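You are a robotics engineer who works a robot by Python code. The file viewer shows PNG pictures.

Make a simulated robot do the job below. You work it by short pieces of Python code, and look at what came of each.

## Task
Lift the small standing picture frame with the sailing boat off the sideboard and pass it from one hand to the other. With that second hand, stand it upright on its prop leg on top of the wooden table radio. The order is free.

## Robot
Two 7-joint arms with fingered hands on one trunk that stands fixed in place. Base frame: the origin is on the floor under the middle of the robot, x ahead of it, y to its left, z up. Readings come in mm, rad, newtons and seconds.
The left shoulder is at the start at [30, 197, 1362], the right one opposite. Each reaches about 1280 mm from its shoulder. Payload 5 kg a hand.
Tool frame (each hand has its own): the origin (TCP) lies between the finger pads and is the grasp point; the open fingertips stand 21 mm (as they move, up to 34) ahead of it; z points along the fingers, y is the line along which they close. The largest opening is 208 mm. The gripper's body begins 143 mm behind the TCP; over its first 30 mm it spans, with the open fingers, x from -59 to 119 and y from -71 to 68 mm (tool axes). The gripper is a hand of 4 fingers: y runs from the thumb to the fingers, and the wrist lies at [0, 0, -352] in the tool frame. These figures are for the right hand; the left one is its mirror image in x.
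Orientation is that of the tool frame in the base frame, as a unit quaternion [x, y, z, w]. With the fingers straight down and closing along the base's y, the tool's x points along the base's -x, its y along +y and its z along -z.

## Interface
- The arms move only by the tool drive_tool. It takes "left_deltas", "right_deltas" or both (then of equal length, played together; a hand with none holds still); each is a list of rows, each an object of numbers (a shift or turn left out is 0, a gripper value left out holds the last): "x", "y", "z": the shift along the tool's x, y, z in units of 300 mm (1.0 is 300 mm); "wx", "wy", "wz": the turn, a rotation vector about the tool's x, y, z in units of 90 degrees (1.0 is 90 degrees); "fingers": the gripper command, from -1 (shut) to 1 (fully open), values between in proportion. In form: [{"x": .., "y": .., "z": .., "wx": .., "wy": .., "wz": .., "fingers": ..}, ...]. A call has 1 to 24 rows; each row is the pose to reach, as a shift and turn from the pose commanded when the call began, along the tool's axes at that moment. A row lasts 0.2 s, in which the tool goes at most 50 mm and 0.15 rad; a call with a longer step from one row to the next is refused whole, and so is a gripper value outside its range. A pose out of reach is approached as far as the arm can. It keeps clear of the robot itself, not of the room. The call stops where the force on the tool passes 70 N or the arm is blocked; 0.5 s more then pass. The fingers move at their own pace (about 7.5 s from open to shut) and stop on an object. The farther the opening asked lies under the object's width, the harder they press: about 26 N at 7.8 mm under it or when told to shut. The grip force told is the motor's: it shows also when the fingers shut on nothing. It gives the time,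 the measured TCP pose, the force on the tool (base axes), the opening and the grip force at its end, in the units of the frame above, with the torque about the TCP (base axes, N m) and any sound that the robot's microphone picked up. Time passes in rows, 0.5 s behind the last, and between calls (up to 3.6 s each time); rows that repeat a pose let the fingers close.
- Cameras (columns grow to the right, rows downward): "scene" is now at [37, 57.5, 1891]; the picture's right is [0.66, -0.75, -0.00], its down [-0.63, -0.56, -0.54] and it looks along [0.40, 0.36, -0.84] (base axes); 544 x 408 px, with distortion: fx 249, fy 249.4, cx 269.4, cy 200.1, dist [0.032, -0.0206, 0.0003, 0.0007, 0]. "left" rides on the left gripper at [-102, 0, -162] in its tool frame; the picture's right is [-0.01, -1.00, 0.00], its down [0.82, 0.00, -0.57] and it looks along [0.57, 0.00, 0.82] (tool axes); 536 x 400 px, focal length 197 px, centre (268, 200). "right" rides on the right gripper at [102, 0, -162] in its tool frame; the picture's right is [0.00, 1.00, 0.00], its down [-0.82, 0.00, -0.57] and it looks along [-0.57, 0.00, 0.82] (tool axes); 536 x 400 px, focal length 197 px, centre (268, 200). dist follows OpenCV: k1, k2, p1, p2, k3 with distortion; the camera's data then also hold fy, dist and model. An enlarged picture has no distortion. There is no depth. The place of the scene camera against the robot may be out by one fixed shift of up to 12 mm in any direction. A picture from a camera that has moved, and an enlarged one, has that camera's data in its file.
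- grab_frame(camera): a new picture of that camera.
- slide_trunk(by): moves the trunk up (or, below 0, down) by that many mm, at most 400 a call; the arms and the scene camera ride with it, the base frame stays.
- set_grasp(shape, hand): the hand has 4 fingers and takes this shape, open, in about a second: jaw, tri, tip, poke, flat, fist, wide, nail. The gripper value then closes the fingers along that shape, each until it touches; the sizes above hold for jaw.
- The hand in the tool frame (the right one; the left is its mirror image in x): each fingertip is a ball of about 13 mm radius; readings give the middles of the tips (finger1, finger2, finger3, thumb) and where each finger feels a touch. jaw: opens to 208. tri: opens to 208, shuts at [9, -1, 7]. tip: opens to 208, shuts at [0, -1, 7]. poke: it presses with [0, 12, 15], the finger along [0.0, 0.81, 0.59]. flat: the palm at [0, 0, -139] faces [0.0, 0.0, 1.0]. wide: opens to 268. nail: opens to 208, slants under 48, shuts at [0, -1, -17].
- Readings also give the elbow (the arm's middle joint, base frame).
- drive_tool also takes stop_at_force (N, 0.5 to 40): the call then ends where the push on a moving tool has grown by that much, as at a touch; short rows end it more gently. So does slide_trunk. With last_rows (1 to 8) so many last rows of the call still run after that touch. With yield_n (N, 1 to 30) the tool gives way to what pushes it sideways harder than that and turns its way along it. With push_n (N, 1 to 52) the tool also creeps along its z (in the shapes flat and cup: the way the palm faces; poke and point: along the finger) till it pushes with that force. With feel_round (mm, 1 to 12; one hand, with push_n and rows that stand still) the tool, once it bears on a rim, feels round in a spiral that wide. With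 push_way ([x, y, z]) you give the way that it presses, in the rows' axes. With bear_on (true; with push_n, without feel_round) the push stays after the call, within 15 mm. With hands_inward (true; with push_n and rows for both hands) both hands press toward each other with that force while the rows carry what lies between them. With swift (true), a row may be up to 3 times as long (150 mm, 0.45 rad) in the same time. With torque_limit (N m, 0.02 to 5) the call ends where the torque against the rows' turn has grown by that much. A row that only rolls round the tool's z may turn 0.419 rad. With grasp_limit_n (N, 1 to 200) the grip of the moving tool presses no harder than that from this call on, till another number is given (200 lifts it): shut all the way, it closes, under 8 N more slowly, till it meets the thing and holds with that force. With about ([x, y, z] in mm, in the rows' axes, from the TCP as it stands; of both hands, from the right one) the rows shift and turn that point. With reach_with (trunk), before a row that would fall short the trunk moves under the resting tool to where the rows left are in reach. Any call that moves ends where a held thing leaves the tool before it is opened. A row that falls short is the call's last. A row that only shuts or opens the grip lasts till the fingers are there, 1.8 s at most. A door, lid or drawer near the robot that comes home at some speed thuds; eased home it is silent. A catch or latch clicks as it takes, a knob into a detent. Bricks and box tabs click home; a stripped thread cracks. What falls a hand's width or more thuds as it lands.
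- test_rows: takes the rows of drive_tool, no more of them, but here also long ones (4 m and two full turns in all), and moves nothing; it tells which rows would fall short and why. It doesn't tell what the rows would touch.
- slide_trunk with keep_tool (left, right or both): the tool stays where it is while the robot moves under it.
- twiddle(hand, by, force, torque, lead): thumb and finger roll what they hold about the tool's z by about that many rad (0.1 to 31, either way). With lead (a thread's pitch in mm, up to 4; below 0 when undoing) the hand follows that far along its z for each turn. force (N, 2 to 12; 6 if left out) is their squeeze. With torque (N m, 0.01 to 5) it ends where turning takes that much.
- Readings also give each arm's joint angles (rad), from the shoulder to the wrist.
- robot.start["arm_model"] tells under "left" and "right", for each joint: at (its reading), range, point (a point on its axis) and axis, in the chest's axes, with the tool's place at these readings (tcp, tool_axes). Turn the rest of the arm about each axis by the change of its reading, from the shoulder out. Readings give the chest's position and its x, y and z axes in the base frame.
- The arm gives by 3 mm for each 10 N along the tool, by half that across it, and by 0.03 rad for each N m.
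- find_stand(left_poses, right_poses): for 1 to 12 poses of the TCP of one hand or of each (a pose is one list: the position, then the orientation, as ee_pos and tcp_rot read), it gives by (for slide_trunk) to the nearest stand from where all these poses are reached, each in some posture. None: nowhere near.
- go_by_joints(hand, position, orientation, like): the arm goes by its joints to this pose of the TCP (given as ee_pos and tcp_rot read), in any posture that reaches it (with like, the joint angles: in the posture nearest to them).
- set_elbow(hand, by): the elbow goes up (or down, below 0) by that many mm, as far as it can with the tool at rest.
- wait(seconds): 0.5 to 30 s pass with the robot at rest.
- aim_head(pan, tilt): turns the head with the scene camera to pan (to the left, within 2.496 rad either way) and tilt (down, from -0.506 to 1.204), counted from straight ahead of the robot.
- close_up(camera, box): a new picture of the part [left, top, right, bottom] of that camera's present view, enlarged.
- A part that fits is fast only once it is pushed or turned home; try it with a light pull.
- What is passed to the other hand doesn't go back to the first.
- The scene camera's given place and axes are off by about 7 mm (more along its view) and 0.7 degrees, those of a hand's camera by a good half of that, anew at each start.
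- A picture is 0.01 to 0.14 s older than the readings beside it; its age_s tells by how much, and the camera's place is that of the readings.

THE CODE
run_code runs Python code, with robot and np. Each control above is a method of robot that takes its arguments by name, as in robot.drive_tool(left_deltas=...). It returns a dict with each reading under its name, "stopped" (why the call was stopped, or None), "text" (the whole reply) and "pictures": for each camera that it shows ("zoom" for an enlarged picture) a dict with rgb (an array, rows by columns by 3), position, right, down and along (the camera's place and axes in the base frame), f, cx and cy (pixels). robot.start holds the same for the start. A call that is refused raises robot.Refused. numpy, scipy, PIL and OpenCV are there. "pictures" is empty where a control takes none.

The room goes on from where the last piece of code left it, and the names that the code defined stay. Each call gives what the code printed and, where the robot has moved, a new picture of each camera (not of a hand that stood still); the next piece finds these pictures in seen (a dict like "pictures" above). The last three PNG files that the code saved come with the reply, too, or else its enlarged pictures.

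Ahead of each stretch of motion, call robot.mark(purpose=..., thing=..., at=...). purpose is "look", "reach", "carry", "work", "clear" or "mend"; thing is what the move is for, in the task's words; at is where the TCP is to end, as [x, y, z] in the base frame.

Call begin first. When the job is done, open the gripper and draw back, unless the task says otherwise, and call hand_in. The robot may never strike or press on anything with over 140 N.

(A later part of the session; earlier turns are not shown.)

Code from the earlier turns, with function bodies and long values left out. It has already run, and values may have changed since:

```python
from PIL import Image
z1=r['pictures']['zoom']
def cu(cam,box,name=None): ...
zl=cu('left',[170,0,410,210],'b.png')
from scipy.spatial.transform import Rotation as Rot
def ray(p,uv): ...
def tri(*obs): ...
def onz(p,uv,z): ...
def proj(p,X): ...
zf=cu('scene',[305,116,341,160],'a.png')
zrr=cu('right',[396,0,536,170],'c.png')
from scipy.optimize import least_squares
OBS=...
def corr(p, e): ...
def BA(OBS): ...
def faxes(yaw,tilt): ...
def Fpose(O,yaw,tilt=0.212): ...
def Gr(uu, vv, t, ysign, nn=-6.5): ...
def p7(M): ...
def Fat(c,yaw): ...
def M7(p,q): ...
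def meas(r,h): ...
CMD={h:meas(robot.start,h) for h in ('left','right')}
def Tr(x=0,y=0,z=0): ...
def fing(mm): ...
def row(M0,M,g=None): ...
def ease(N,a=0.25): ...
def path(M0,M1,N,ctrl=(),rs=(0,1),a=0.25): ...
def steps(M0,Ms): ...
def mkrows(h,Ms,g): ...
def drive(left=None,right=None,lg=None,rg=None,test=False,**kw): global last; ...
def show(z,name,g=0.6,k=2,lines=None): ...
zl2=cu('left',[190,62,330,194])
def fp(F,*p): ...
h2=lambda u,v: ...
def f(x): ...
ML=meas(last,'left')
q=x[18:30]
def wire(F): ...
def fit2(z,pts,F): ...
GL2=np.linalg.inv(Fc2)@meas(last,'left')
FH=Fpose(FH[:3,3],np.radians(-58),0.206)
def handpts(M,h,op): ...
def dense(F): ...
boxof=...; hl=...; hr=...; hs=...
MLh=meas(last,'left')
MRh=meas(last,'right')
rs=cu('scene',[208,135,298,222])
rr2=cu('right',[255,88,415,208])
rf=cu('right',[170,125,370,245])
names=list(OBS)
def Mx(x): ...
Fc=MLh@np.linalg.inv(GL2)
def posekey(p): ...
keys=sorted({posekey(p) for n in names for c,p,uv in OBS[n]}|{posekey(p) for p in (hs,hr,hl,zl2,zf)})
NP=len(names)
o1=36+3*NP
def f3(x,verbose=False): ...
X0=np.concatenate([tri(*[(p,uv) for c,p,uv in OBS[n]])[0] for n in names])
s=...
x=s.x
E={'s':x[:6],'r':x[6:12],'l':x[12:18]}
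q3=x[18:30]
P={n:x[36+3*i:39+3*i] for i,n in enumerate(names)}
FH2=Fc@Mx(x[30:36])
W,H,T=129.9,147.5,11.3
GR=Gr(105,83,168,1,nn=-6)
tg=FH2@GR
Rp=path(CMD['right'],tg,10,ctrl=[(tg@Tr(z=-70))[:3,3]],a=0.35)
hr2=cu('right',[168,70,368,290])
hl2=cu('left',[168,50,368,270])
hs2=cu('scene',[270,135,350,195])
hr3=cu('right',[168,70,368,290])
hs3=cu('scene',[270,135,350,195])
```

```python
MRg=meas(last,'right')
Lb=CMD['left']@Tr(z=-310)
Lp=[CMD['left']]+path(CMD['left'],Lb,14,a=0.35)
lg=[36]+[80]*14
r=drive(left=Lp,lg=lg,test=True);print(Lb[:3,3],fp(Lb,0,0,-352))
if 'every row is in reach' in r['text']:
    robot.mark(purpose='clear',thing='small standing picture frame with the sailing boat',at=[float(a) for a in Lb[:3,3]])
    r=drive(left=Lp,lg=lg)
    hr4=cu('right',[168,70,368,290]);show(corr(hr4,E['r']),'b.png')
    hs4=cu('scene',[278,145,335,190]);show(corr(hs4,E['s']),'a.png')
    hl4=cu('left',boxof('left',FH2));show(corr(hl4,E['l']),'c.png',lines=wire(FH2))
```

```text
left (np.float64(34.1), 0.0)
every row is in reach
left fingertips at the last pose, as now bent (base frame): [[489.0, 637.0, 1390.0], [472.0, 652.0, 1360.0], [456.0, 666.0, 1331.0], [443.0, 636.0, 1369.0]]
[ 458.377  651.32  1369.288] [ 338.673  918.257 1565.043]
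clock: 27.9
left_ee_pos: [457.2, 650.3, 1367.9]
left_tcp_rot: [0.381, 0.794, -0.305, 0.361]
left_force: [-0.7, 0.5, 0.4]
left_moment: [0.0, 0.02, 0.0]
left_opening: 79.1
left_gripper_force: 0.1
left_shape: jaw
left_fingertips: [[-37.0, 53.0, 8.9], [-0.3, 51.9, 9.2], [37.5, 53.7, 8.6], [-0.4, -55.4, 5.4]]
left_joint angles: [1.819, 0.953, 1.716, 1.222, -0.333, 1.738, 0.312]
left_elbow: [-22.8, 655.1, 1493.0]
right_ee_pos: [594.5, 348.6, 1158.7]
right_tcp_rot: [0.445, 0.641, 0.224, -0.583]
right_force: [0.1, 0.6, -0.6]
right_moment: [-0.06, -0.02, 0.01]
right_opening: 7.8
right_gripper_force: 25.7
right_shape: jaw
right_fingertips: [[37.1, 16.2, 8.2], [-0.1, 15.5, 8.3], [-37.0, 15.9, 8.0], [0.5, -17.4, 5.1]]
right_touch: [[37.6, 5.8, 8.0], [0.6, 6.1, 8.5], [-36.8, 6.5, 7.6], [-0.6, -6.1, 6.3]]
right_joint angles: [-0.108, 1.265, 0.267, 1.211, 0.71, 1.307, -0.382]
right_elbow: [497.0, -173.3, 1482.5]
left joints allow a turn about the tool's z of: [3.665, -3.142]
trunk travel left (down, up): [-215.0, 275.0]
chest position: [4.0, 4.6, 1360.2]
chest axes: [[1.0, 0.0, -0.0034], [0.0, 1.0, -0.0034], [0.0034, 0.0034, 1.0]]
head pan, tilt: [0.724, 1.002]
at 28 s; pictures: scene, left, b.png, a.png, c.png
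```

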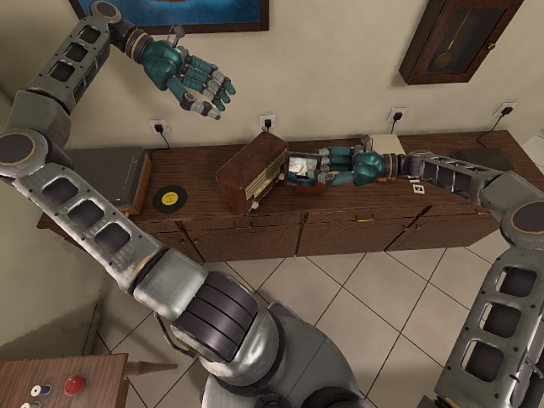

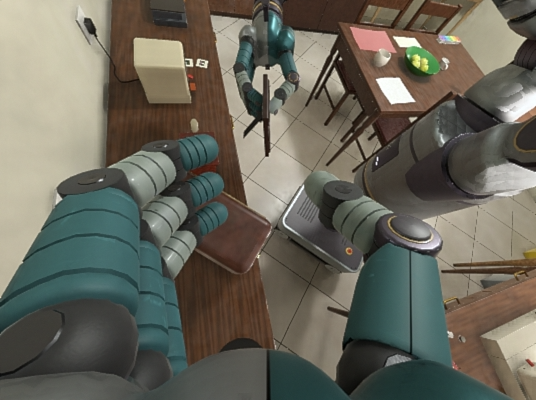

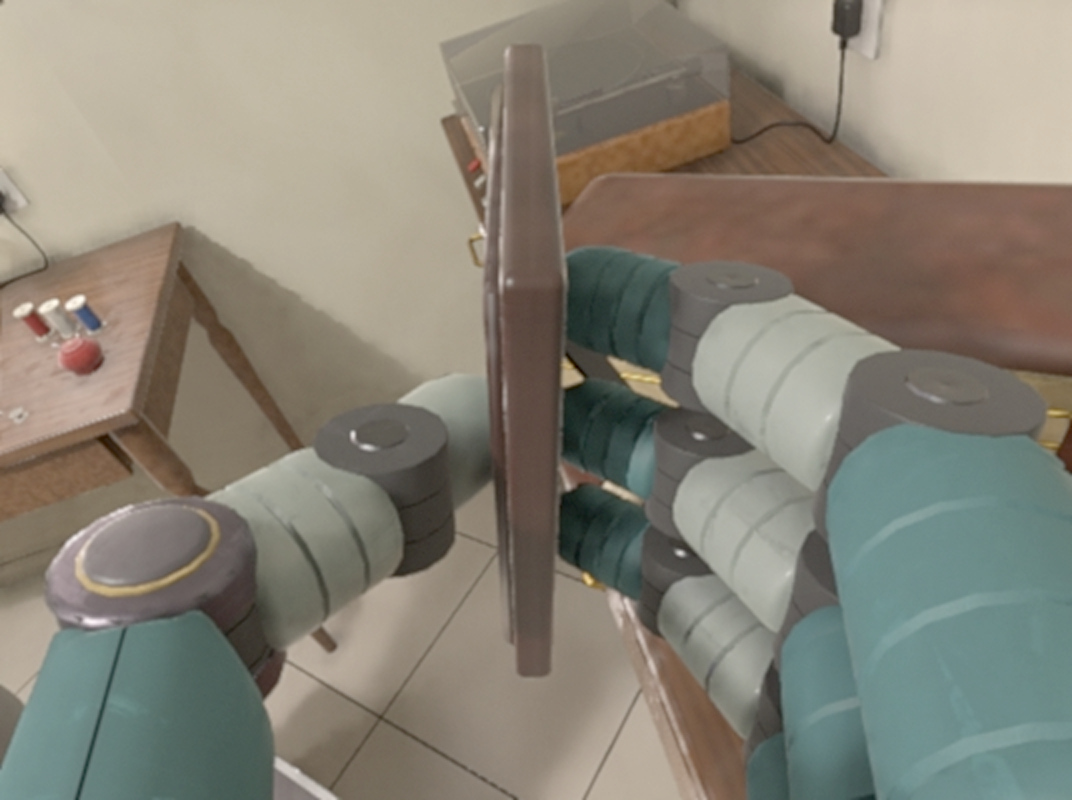

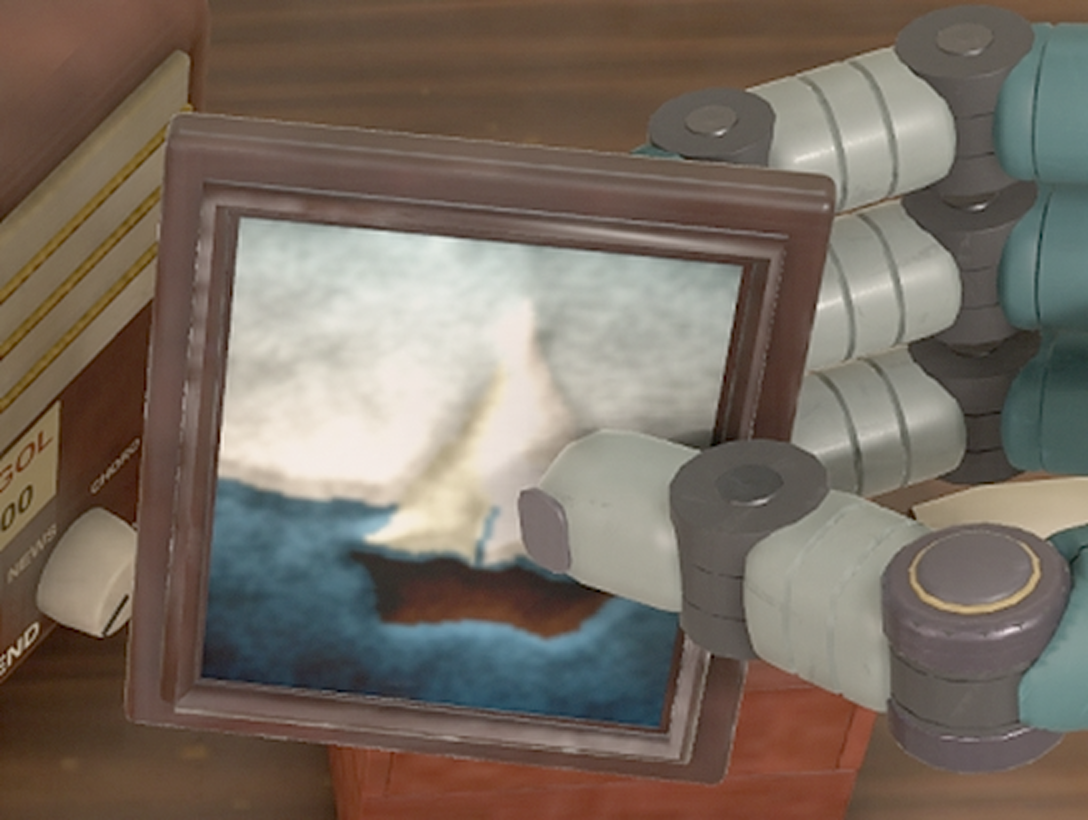

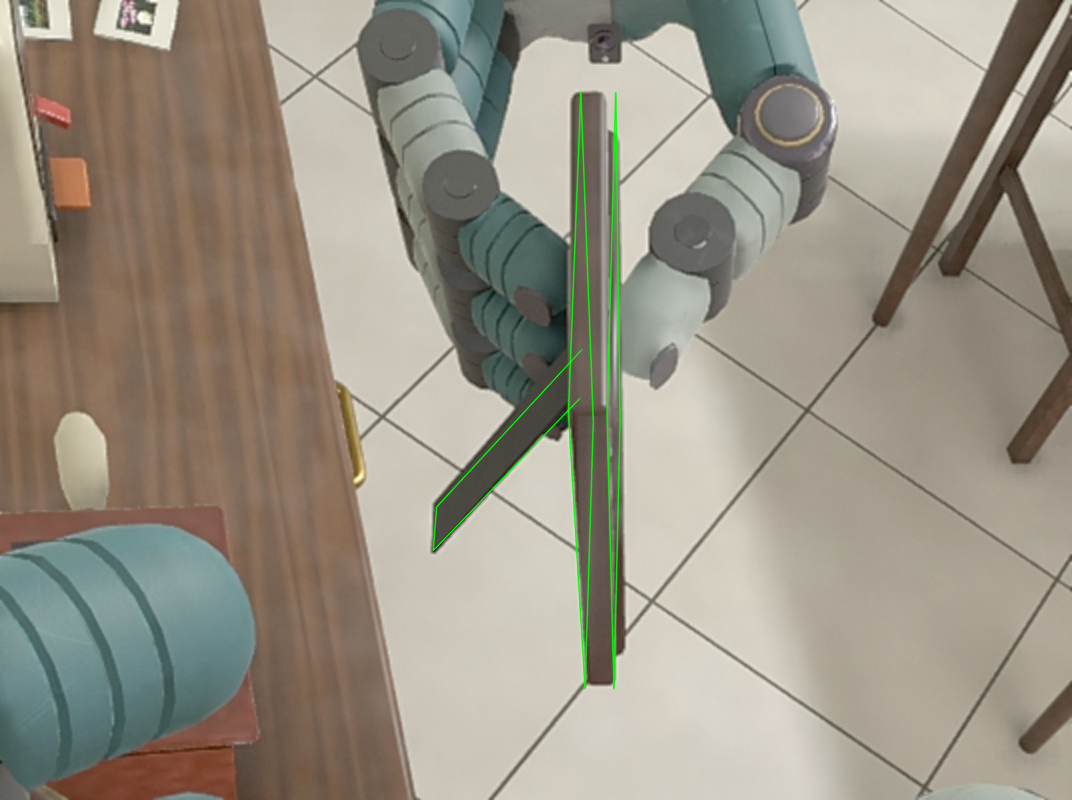

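```python
ln,lv=62.5*np.cos(.208),62.5*np.sin(.208)
def fit6(F,sets):
    def g(x):
        G=F@Tr(W/2,0,H/2)@Mx(x)@Tr(-W/2,0,-H/2)
        return np.concatenate([proj(corr(z,E[c]),fp(G,*p))[0]-h2(*uv) for z,c,pts in sets for p,uv in pts])
    s=least_squares(g,np.zeros(6),x_scale='jac',loss='soft_l1');print(s.x,np.round(s.fun,1))
    return F@Tr(W/2,0,H/2)@Mx(s.x)@Tr(-W/2,0,-H/2)
FH3=fit6(FH2,[(hr4,'r',[((0,0,H),(543,44)),((0,-T,H),(506,44)),((W,0,H),(566,282)),((W,-T,H),(503,282)),((W,0,0),(551,676)),((W,-T,0),(517,676))]),
 (hs4,'s',[((W,-T,H),(834,210)),((W,-T,0),(724,785)),((0,-T,0),(125,720)),((0,-T,H),(166,146)),((W,0,H),(834,176)),((0,0,H),(170,112))]),
 (hl4,'l',[((W,0,H),(572,92)),((W,-T,H),(606,92)),((0,0,H),(567,411)),((0,-T,H),(608,411)),((0,0,0),(585,685)),((0,-T,0),(615,685)),((W/2-11,ln,lv),(432,553)),((W/2+11,ln,lv),(434,506))])])
MR4=meas(last,'right');GR2=np.linalg.inv(FH3)@MR4
print(FH3,GR2,np.linalg.inv(CMD['right'])@MR4,sep='\n')
l=corr(zl,E['l'])
RC=[onz(l,uv,1028) for uv in ((83,29),(269,15),(266,380),(151,382))];print(np.array(RC))
yaw=np.radians(-56);u_,v_,n_=faxes(yaw,0)
mid=np.array([505,632,1035.])
FP=Fpose(mid-W/2*u_,yaw,0.208)
foot=[[fp(FP,0,0,0),fp(FP,W,0,0),fp(FP,W/2+11,ln,lv),fp(FP,W/2-11,ln,lv),fp(FP,0,0,0)],RC+RC[:1]]
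show(l,'a.png',lines=foot)
z=cu('scene',[208,128,298,218]);show(corr(z,E['s']),'b.png',lines=foot)
z=cu('left',[180,180,300,280]);show(corr(z,E['l']),'c.png',lines=foot)
print(np.linalg.norm(fp(FP@GR2,0,0,-352)-[30,-197,1362]),fp(FP@GR2,0,0,-352))
```

```text
[ 1.264  0.741 -1.508 -0.002 -0.005  0.024] [ 1.   1.2  0.8  1.3 -0.  -1.2 -0.2 -0.8  0.9 -0.7  0.7 -0.4  1.5 -0.5
  0.1 -0.   0.1 -0.6  0.9 -1.4  1.5  0.3  1.8 -0.   0.5  0.8  0.9  0.4
  1.8  2.1  0.5  1.8  1.1  0.9  0.5  0.7  0.4  0.1  0.4  0.8]
[[   0.541    0.82     0.188  529.102]
 [  -0.841    0.524    0.136  427.187]
 [   0.013   -0.232    0.973 1073.994]
 [   0.       0.       0.       1.   ]]
[[ -0.207   0.024  -0.978 102.534]
 [  0.006   1.      0.024  -7.19 ]
 [  0.978  -0.001  -0.207  84.041]
 [  0.      0.      0.      1.   ]]
[[ 1.    -0.002 -0.004 -0.017]
 [ 0.002  1.     0.     0.46 ]
 [ 0.004 -0.     1.     1.127]
 [ 0.     0.     0.     1.   ]]
[[ 749.479  725.992 1028.   ]
 [ 758.534  575.653 1028.   ]
 [ 402.063  554.484 1028.   ]
 [ 398.59   709.769 1028.   ]]
891.8798766330042 [ 732.797  325.036 1191.691]
at 28 s; pictures: a.png, b.png, c.png
```

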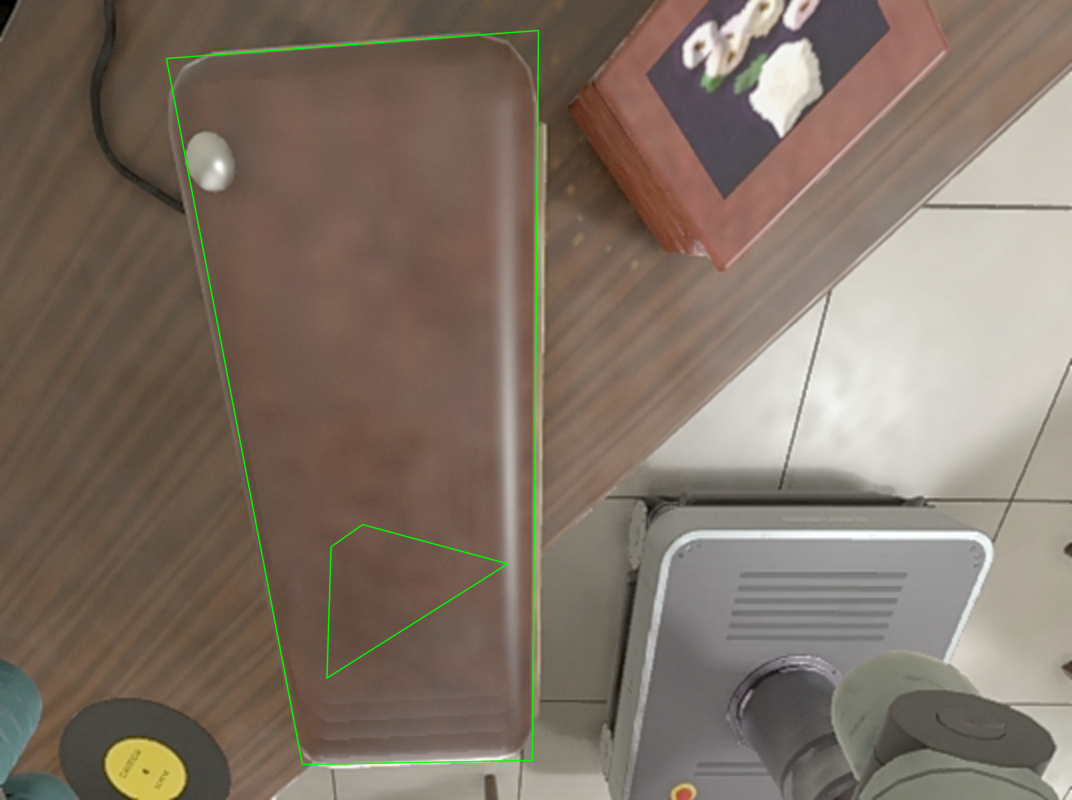

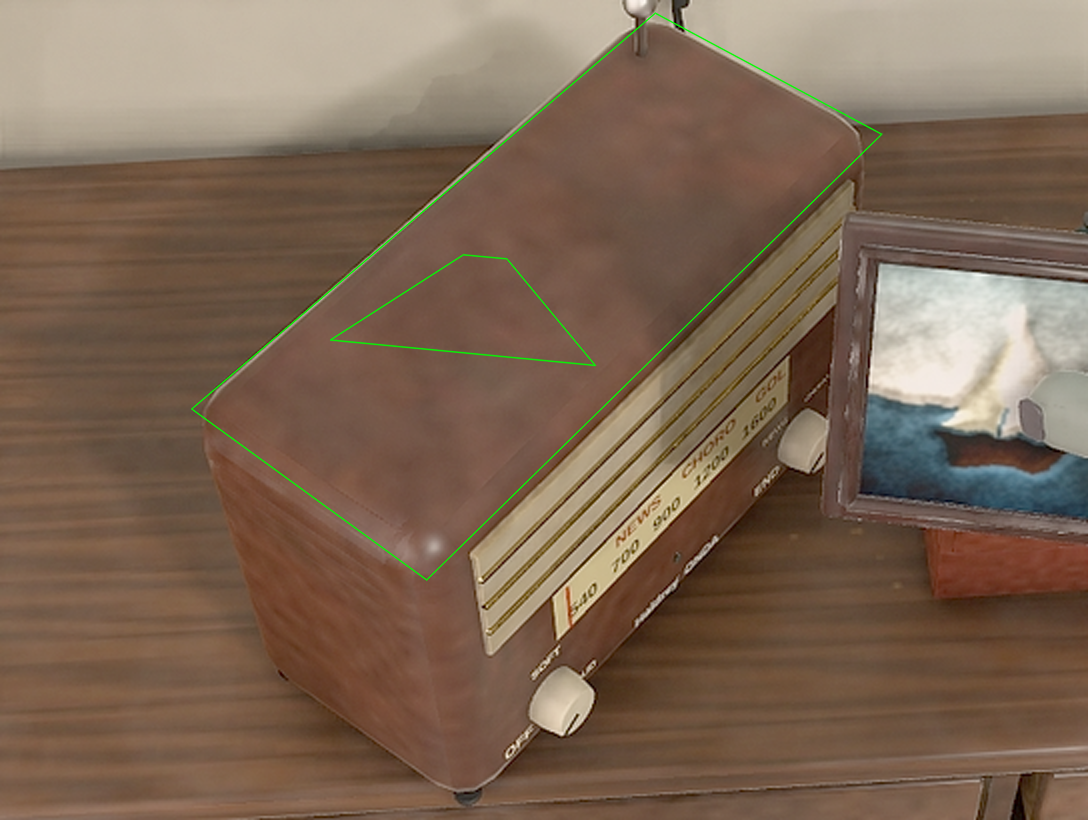

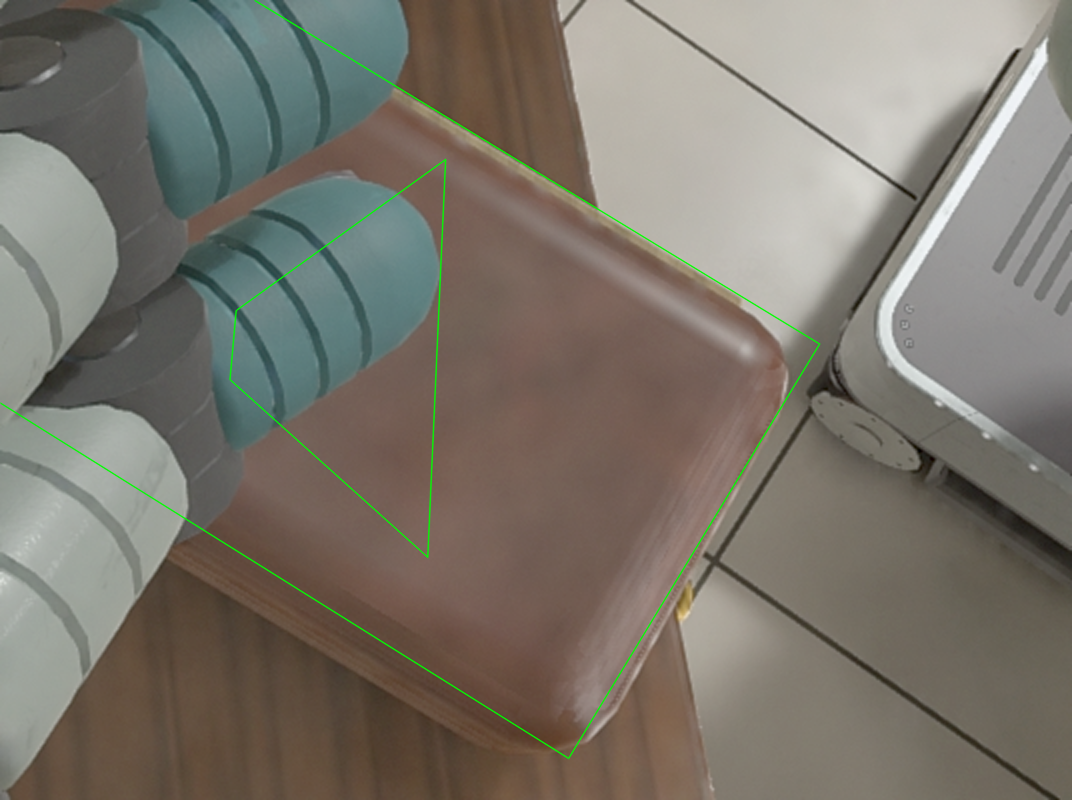

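```python
mid=np.array([505,640,1035.])
FP=Fpose(mid-W/2*u_,yaw,0.205)
CMD['right']=MR4.copy()
tp=FP@GR2;above=Tr(z=14)@tp
Rp=path(CMD['right'],above,16,ctrl=[tp[:3,3]+[25,-80,55],tp[:3,3]+[0,0,50]],a=0.35)
r=drive(right=Rp+[Tr(z=-10)@tp],test=True)
if 'every row is in reach' in r['text']:
    robot.mark(purpose='carry',thing='small standing picture frame with the sailing boat',at=[float(a) for a in tp[:3,3]])
    r=drive(right=Rp)
    MR5=meas(last,'right');F5=MR5@np.linalg.inv(GR2);print(np.linalg.inv(FP)@F5)
    hr5=cu('right',[168,70,368,290]);show(corr(hr5,E['r']),'b.png',lines=wire(F5))
    hs5=cu('scene',[205,125,295,205]);show(corr(hs5,E['s']),'a.png',lines=wire(F5))
    hl5=cu('left',[180,170,300,280]);show(corr(hl5,E['l']),'c.png',lines=wire(F5))
    print([fp(F5,*p) for p in ((0,0,0),(W,0,0),(W/2,ln,lv))])
```

```text
right (np.float64(27.6), 0.004)
every row is in reach
right fingertips at the last pose, as now bent (base frame): [[545.0, 640.0, 1141.0], [543.0, 630.0, 1105.0], [541.0, 619.0, 1070.0], [517.0, 609.0, 1113.0]]
clock: 31.6
left_ee_pos: [457.3, 650.7, 1367.7]
left_tcp_rot: [0.381, 0.795, -0.304, 0.362]
left_force: [-0.9, -0.4, -0.5]
left_moment: [0.01, 0.0, 0.0]
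left_opening: 79.1
left_gripper_force: 0.1
left_shape: jaw
left_fingertips: [[-37.0, 53.0, 8.9], [-0.3, 51.9, 9.2], [37.5, 53.7, 8.6], [-0.4, -55.4, 5.4]]
left_joint angles: [1.819, 0.953, 1.717, 1.225, -0.333, 1.735, 0.312]
left_elbow: [-25.9, 653.5, 1497.3]
right_ee_pos: [533.2, 613.9, 1132.7]
right_tcp_rot: [0.43, 0.646, 0.229, -0.588]
right_force: [-0.4, 0.1, -1.5]
right_moment: [-0.07, -0.06, 0.03]
right_opening: 7.8
right_gripper_force: 25.7
right_shape: jaw
right_fingertips: [[37.1, 16.2, 8.2], [-0.1, 15.5, 8.3], [-37.0, 15.9, 8.0], [0.5, -17.4, 5.1]]
right_touch: [[36.5, 5.4, 8.5], [0.1, 6.3, 8.3], [-36.9, 5.4, 7.9], [0.6, -5.4, 5.7]]
right_joint angles: [-0.426, 1.599, 0.36, 0.766, 0.747, 1.203, -0.218]
right_elbow: [458.4, 20.1, 1383.4]
right joints allow a turn about the tool's z of: [3.316, -2.967]
trunk travel left (down, up): [-215.0, 275.0]
chest position: [4.6, 6.6, 1359.6]
chest axes: [[1.0, 0.0001, -0.0032], [-0.0001, 1.0, -0.0045], [0.0032, 0.0045, 1.0]]
head pan, tilt: [0.724, 1.002]
[[ 1.     0.001  0.004 -0.479]
 [-0.001  1.     0.006 -4.469]
 [-0.004 -0.006  1.    13.74 ]
 [ 0.     0.     0.     1.   ]]
[array([ 467.104,  693.36 , 1049.362]), array([ 539.544,  585.535, 1048.922]), array([ 555.203,  674.302, 1048.969])]
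at 32 s; pictures: scene, right, b.png, a.png, c.png
```

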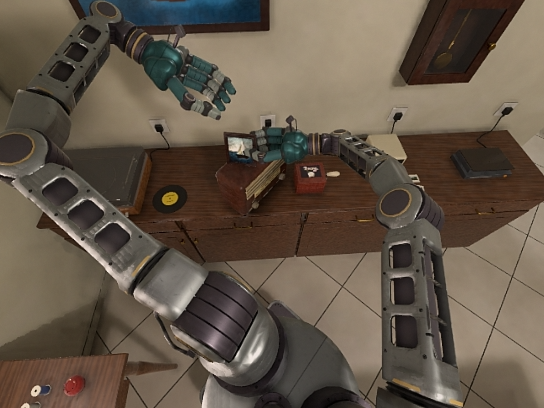

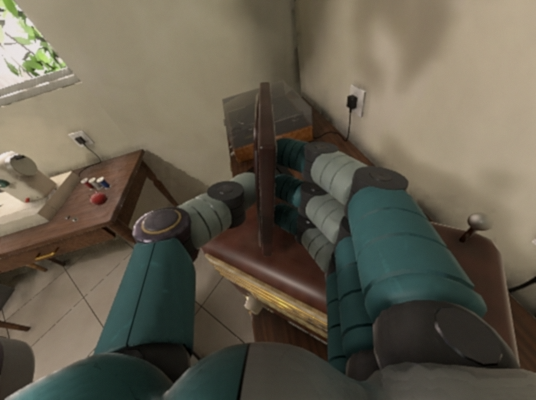

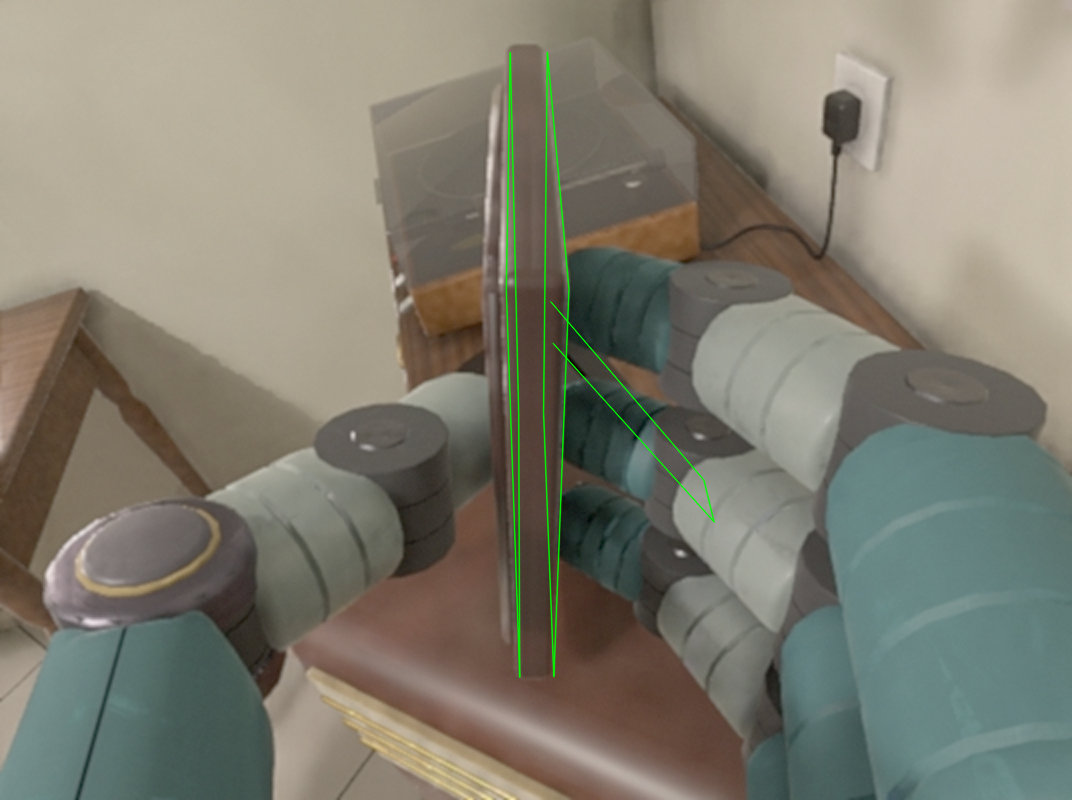

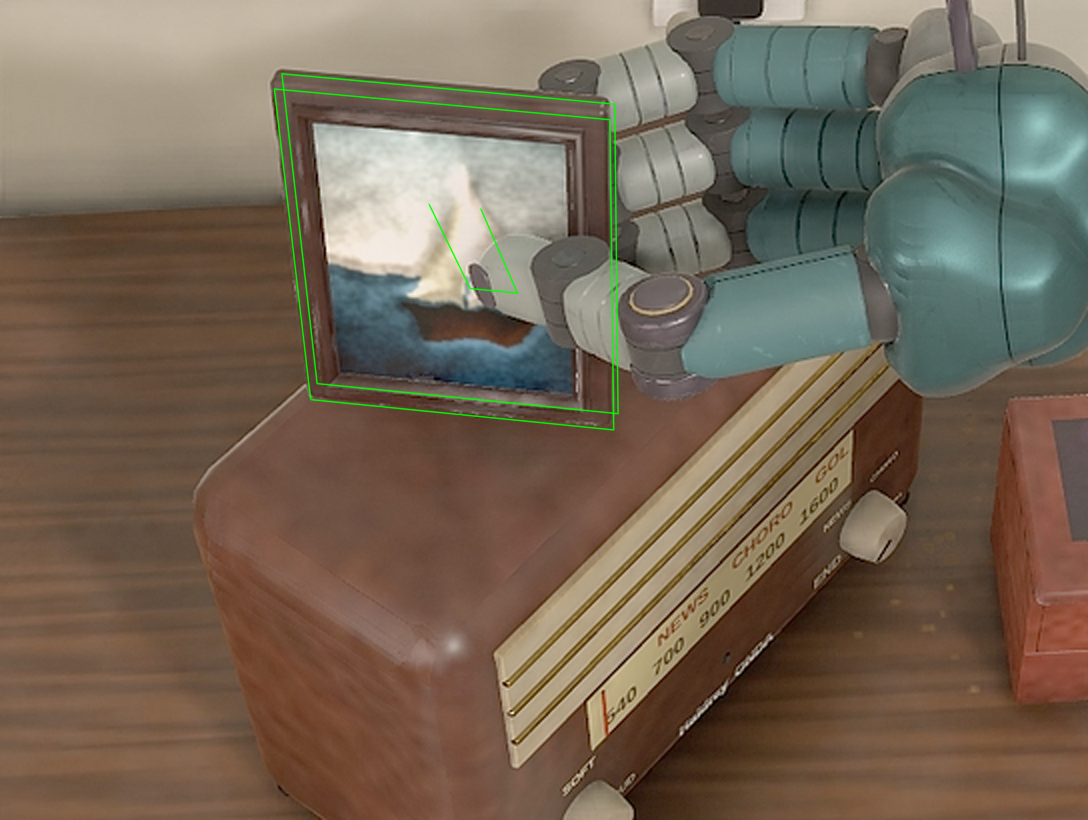

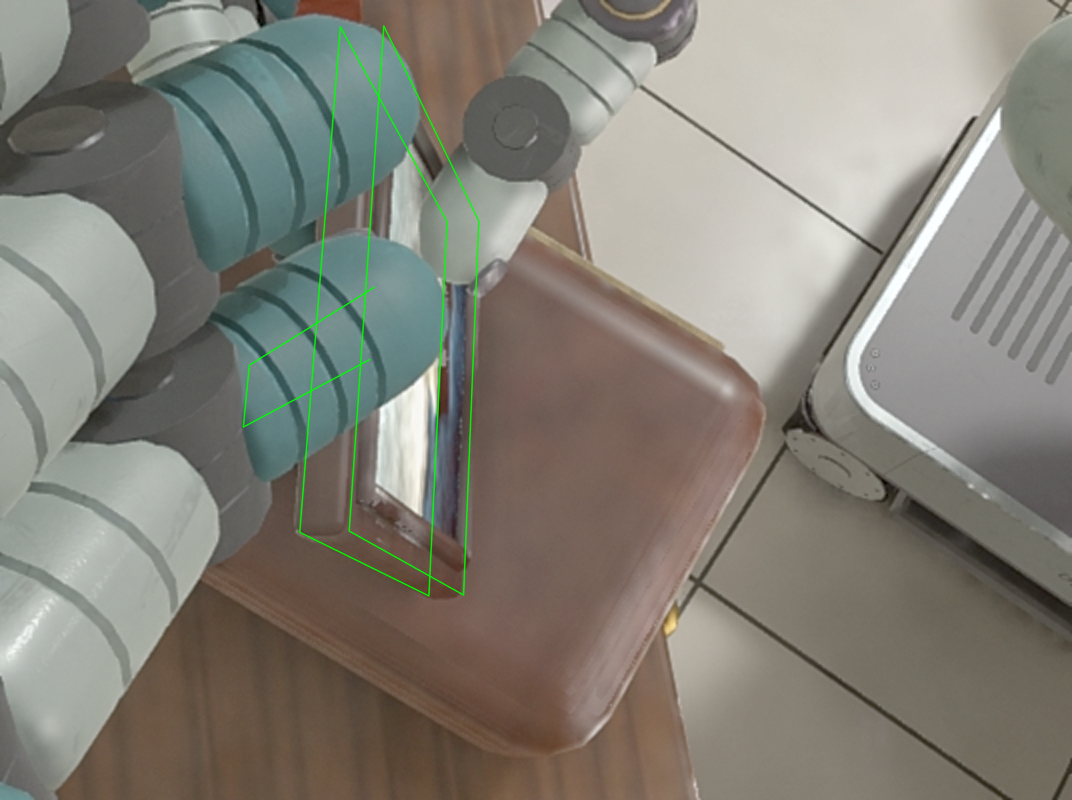

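```python
dz=np.cumsum([2,2,2,1.5,1]+[0.7]*19)
Rp=[Tr(z=-d)@CMD['right'] for d in dz]
r=drive(right=Rp,stop_at_force=2.5)
MR6=meas(last,'right');F6=MR6@np.linalg.inv(GR2)
print([fp(F6,*p) for p in ((0,0,0),(W,0,0),(W/2,ln,lv))])
hr6=cu('right',[168,70,368,290]);show(corr(hr6,E['r']),'b.png',lines=wire(F6))
hs6=cu('scene',[205,125,295,205]);show(corr(hs6,E['s']),'a.png')
```

```text
clock: 34.8
left_ee_pos: [457.4, 650.7, 1367.6]
left_tcp_rot: [0.381, 0.795, -0.304, 0.362]
left_force: [-0.6, 0.1, 0.0]
left_moment: [-0.01, -0.03, 0.0]
left_opening: 79.1
left_gripper_force: 0.0
left_shape: jaw
left_fingertips: [[-37.0, 53.0, 8.9], [-0.3, 51.9, 9.2], [37.5, 53.7, 8.6], [-0.4, -55.4, 5.4]]
left_joint angles: [1.819, 0.953, 1.717, 1.225, -0.333, 1.735, 0.312]
left_elbow: [-25.9, 653.5, 1497.3]
right_ee_pos: [533.8, 615.3, 1121.5]
right_tcp_rot: [0.431, 0.646, 0.23, -0.587]
right_force: [-0.9, -0.8, -1.0]
right_moment: [-0.06, -0.04, 0.01]
right_opening: 8.0
right_gripper_force: 26.0
right_shape: jaw
right_fingertips: [[37.1, 16.2, 8.2], [-0.1, 15.5, 8.3], [-37.0, 15.9, 8.0], [0.5, -17.4, 5.1]]
right_touch: [[36.5, 5.1, 8.4], [0.0, 6.3, 7.7], [-36.7, 5.4, 8.3], [0.2, -6.8, 6.8]]
right_joint angles: [-0.426, 1.621, 0.36, 0.742, 0.744, 1.21, -0.222]
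right_elbow: [456.0, 22.3, 1376.8]
right joints allow a turn about the tool's z of: [3.316, -2.967]
trunk travel left (down, up): [-215.0, 275.0]
chest position: [4.6, 6.5, 1359.5]
chest axes: [[1.0, 0.0, -0.0031], [0.0, 1.0, -0.0044], [0.0031, 0.0044, 1.0]]
head pan, tilt: [0.724, 1.002]
stopped in row 13 (right hand): the force on the tool changed by as much as was asked; the commanded pose now lies on the row's line, as far along as the tool got
[array([ 468.078,  694.891, 1037.991]), array([ 540.203,  586.854, 1037.754]), array([ 556.121,  675.575, 1037.761])]
at 35 s; pictures: scene, right, b.png, a.png
```

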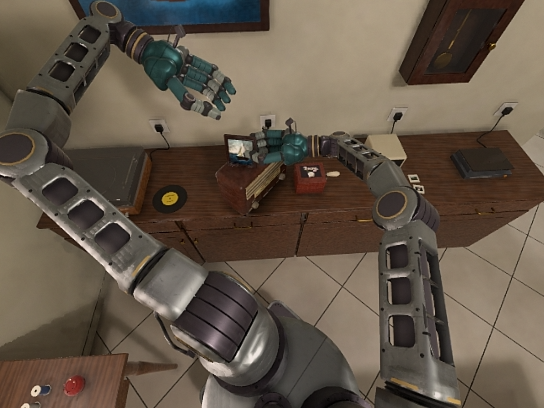

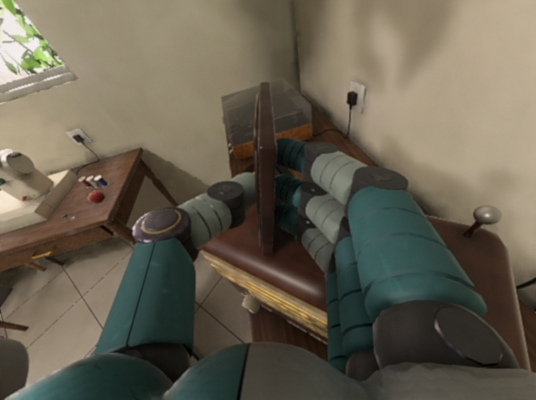

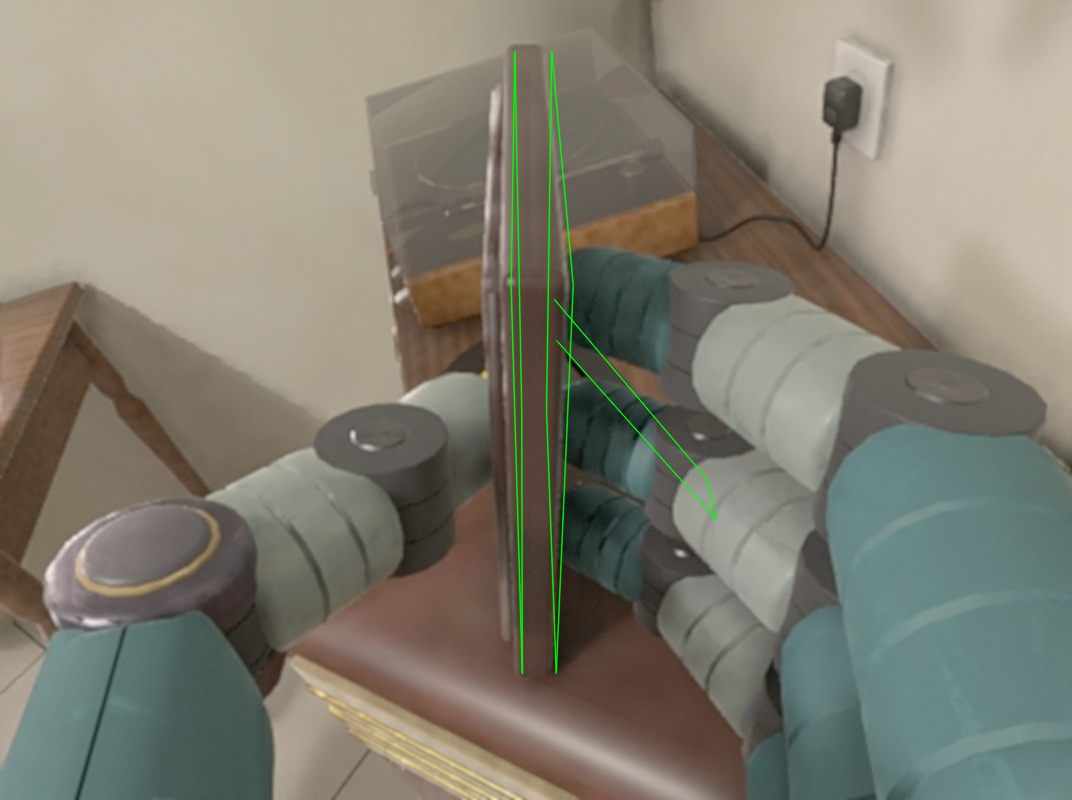

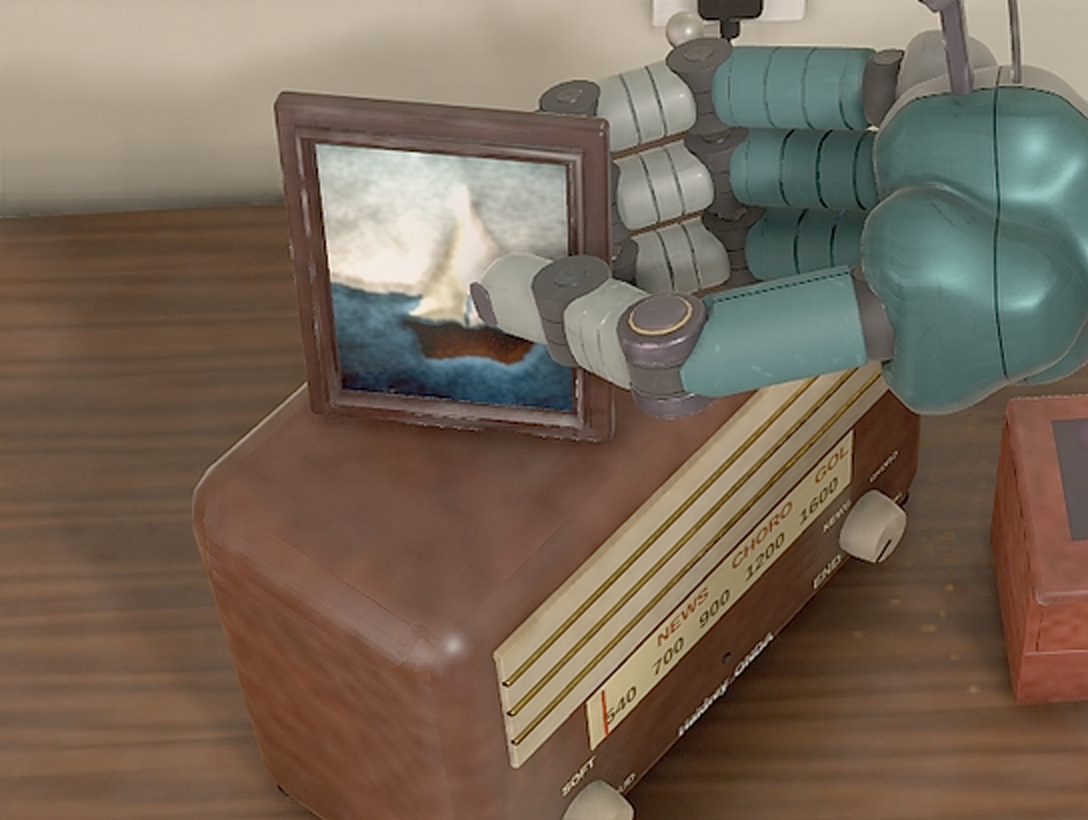

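```python
r=drive(right=[Tr(z=-0.7)@CMD['right']]*4)
```

```text
clock: 35.6
left_ee_pos: [457.3, 650.8, 1367.6]
left_tcp_rot: [0.381, 0.795, -0.304, 0.361]
left_force: [-0.1, -0.5, -0.7]
left_mean force: [0.12, -0.25, -0.06]
left_moment: [-0.02, 0.04, 0.01]
left_opening: 79.1
left_gripper_force: 0.1
left_shape: jaw
left_fingertips: [[-37.0, 53.0, 8.9], [-0.3, 51.9, 9.2], [37.5, 53.7, 8.6], [-0.4, -55.4, 5.4]]
left_joint angles: [1.819, 0.953, 1.717, 1.225, -0.333, 1.735, 0.312]
left_elbow: [-25.9, 653.5, 1497.3]
right_ee_pos: [533.4, 615.1, 1121.3]
right_tcp_rot: [0.43, 0.646, 0.229, -0.587]
right_force: [0.9, 0.5, 0.0]
right_mean force: [0.16, 0.98, -0.18]
right_moment: [0.02, -0.1, -0.01]
right_opening: 8.0
right_gripper_force: 26.0
right_shape: jaw
right_fingertips: [[37.1, 16.2, 8.2], [-0.1, 15.5, 8.3], [-37.0, 15.9, 8.0], [0.5, -17.4, 5.1]]
right_touch: [[37.9, 5.3, 7.7], [1.1, 5.8, 7.7], [-37.7, 6.1, 8.4], [-0.2, -5.5, 5.9]]
right_joint angles: [-0.426, 1.62, 0.36, 0.747, 0.744, 1.206, -0.225]
right_elbow: [456.0, 22.3, 1376.8]
right joints allow a turn about the tool's z of: [3.316, -2.967]
trunk travel left (down, up): [-215.0, 275.0]
chest position: [4.6, 6.6, 1359.6]
chest axes: [[1.0, 0.0, -0.0031], [0.0, 1.0, -0.0045], [0.0031, 0.0045, 1.0]]
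head pan, tilt: [0.724, 1.002]
at 36 s; pictures: scene
```

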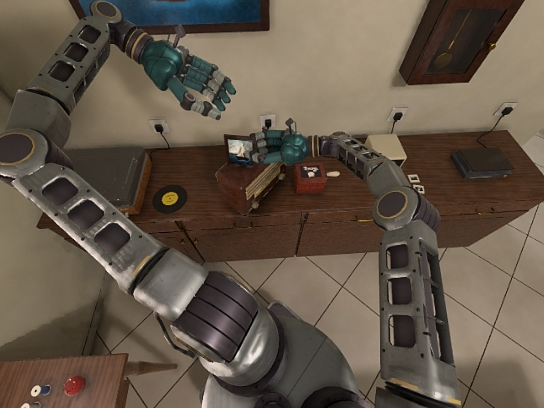

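```python
Rb=CMD['right']@Tr(z=-200)
robot.mark(purpose='clear',thing='small standing picture frame with the sailing boat',at=[float(a) for a in Rb[:3,3]])
r=drive(right=[CMD['right']],rg=44)
hr7=cu('right',[168,70,368,290]);show(corr(hr7,E['r']),'b.png',lines=wire(F6))
hs7=cu('scene',[205,125,295,205]);show(corr(hs7,E['s']),'a.png')
```

```text
clock: 37.0
left_ee_pos: [457.2, 650.8, 1367.7]
left_tcp_rot: [0.381, 0.795, -0.304, 0.361]
left_force: [0.5, -0.5, -0.1]
left_mean force: [0.11, 0.05, 0.02]
left_moment: [0.04, 0.03, -0.01]
left_opening: 79.1
left_gripper_force: 0.0
left_shape: jaw
left_fingertips: [[-37.0, 53.0, 8.9], [-0.3, 51.9, 9.2], [37.5, 53.7, 8.6], [-0.4, -55.4, 5.4]]
left_joint angles: [1.819, 0.953, 1.717, 1.225, -0.333, 1.735, 0.312]
left_elbow: [-25.9, 653.5, 1497.3]
right_ee_pos: [534.7, 614.8, 1121.6]
right_tcp_rot: [0.429, 0.645, 0.23, -0.588]
right_force: [-0.5, 0.2, 0.5]
right_mean force: [-0.09, -0.15, 0.73]
right_moment: [0.01, -0.04, 0.01]
right_opening: 44.9
right_gripper_force: 0.0
right_shape: jaw
right_fingertips: [[36.7, 33.3, 7.7], [-0.1, 34.2, 8.0], [-37.0, 34.4, 7.8], [-0.4, -37.4, 5.8]]
right_joint angles: [-0.426, 1.625, 0.36, 0.738, 0.744, 1.211, -0.222]
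right_elbow: [457.4, 17.5, 1372.8]
right joints allow a turn about the tool's z of: [3.316, -2.967]
trunk travel left (down, up): [-215.0, 275.0]
chest position: [4.5, 6.6, 1359.6]
chest axes: [[1.0, 0.0, -0.0031], [0.0, 1.0, -0.0044], [0.0031, 0.0044, 1.0]]
head pan, tilt: [0.724, 1.002]
at 37 s; pictures: scene, right, b.png, a.png
```

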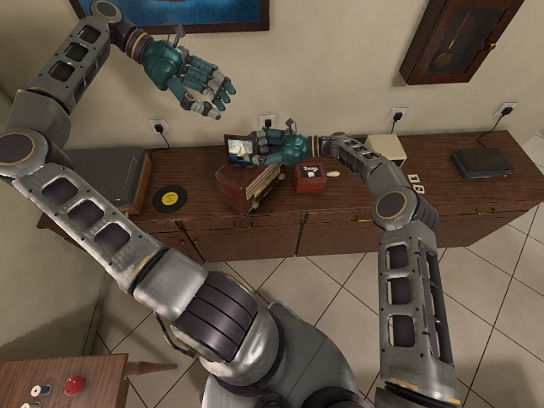

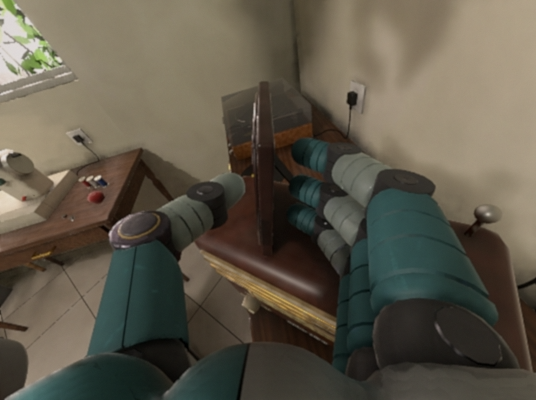

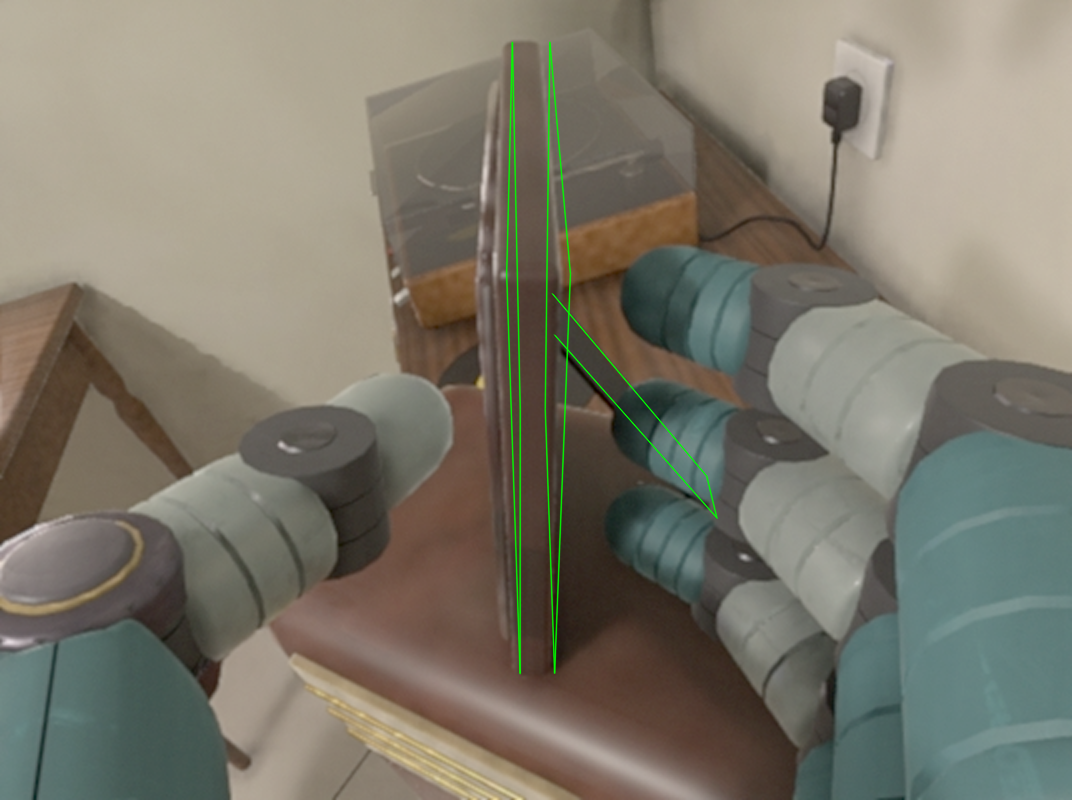

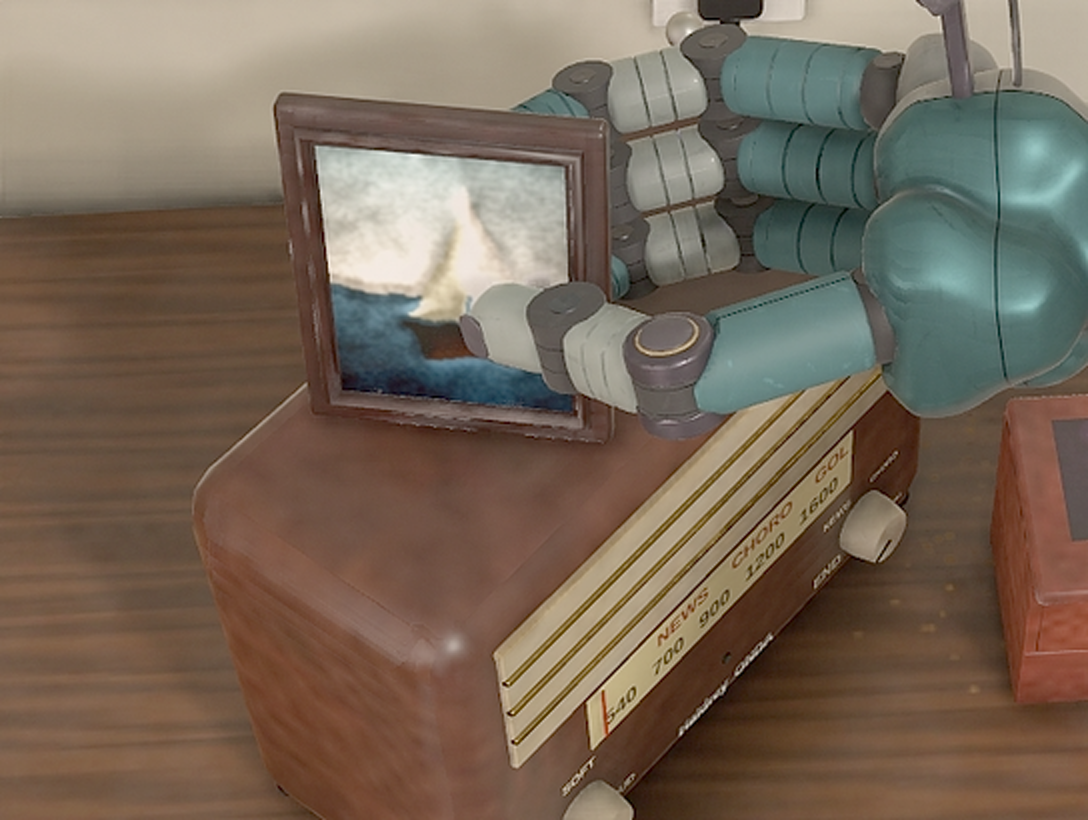

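```python
Rb=CMD['right']@Tr(x=35,z=-220)
Rp=path(CMD['right'],Rb,14,a=0.35)
r=drive(right=Rp,rg=120,test=True)
if 'every row is in reach' in r['text']:
    robot.mark(purpose='clear',thing='small standing picture frame with the sailing boat',at=[float(a) for a in Rb[:3,3]])
    r=drive(right=Rp,rg=120)
    z=cu('right',boxof('right',F6,1.7));show(z,'b.png')
    z=cu('scene',[210,100,370,220]);Image.fromarray(np.concatenate([z1['rgb'],z['rgb']],1)).save('a.png')
    z=cu('scene',[205,125,295,205]);show(z,'c.png')
```

```text
right (np.float64(24.5), 0.0)
every row is in reach
right fingertips at the last pose, as now bent (base frame): [[686.0, 483.0, 1226.0], [684.0, 473.0, 1191.0], [682.0, 463.0, 1155.0], [626.0, 432.0, 1206.0]]
clock: 40.3
left_ee_pos: [457.4, 650.8, 1367.6]
left_tcp_rot: [0.381, 0.795, -0.304, 0.361]
left_force: [-0.2, -1.1, -0.5]
left_moment: [0.01, -0.01, 0.02]
left_opening: 79.1
left_gripper_force: 0.0
left_shape: jaw
left_fingertips: [[-37.0, 53.0, 8.9], [-0.3, 51.9, 9.2], [37.5, 53.7, 8.6], [-0.4, -55.4, 5.4]]
left_joint angles: [1.819, 0.953, 1.716, 1.223, -0.333, 1.737, 0.312]
left_elbow: [-22.1, 657.2, 1495.9]
right_ee_pos: [660.0, 447.3, 1199.7]
right_tcp_rot: [0.43, 0.646, 0.229, -0.588]
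right_force: [-0.6, -0.5, 0.2]
right_moment: [0.0, 0.0, -0.01]
right_opening: 118.8
right_gripper_force: 0.0
right_shape: jaw
right_fingertips: [[36.7, 72.0, 8.9], [0.0, 72.0, 7.6], [-37.8, 72.9, 8.7], [0.2, -74.8, 5.7]]
right_joint angles: [-0.26, 1.515, 0.321, 0.625, 0.677, 1.494, -0.129]
right_elbow: [490.8, -66.2, 1398.4]
right joints allow a turn about the tool's z of: [3.142, -2.967]
trunk travel left (down, up): [-215.0, 275.0]
chest position: [4.5, 5.5, 1360.7]
chest axes: [[1.0, -0.0001, -0.0035], [0.0001, 1.0, -0.004], [0.0035, 0.004, 1.0]]
head pan, tilt: [0.724, 1.002]
at 40 s; pictures: scene, right, b.png, a.png, c.png
```

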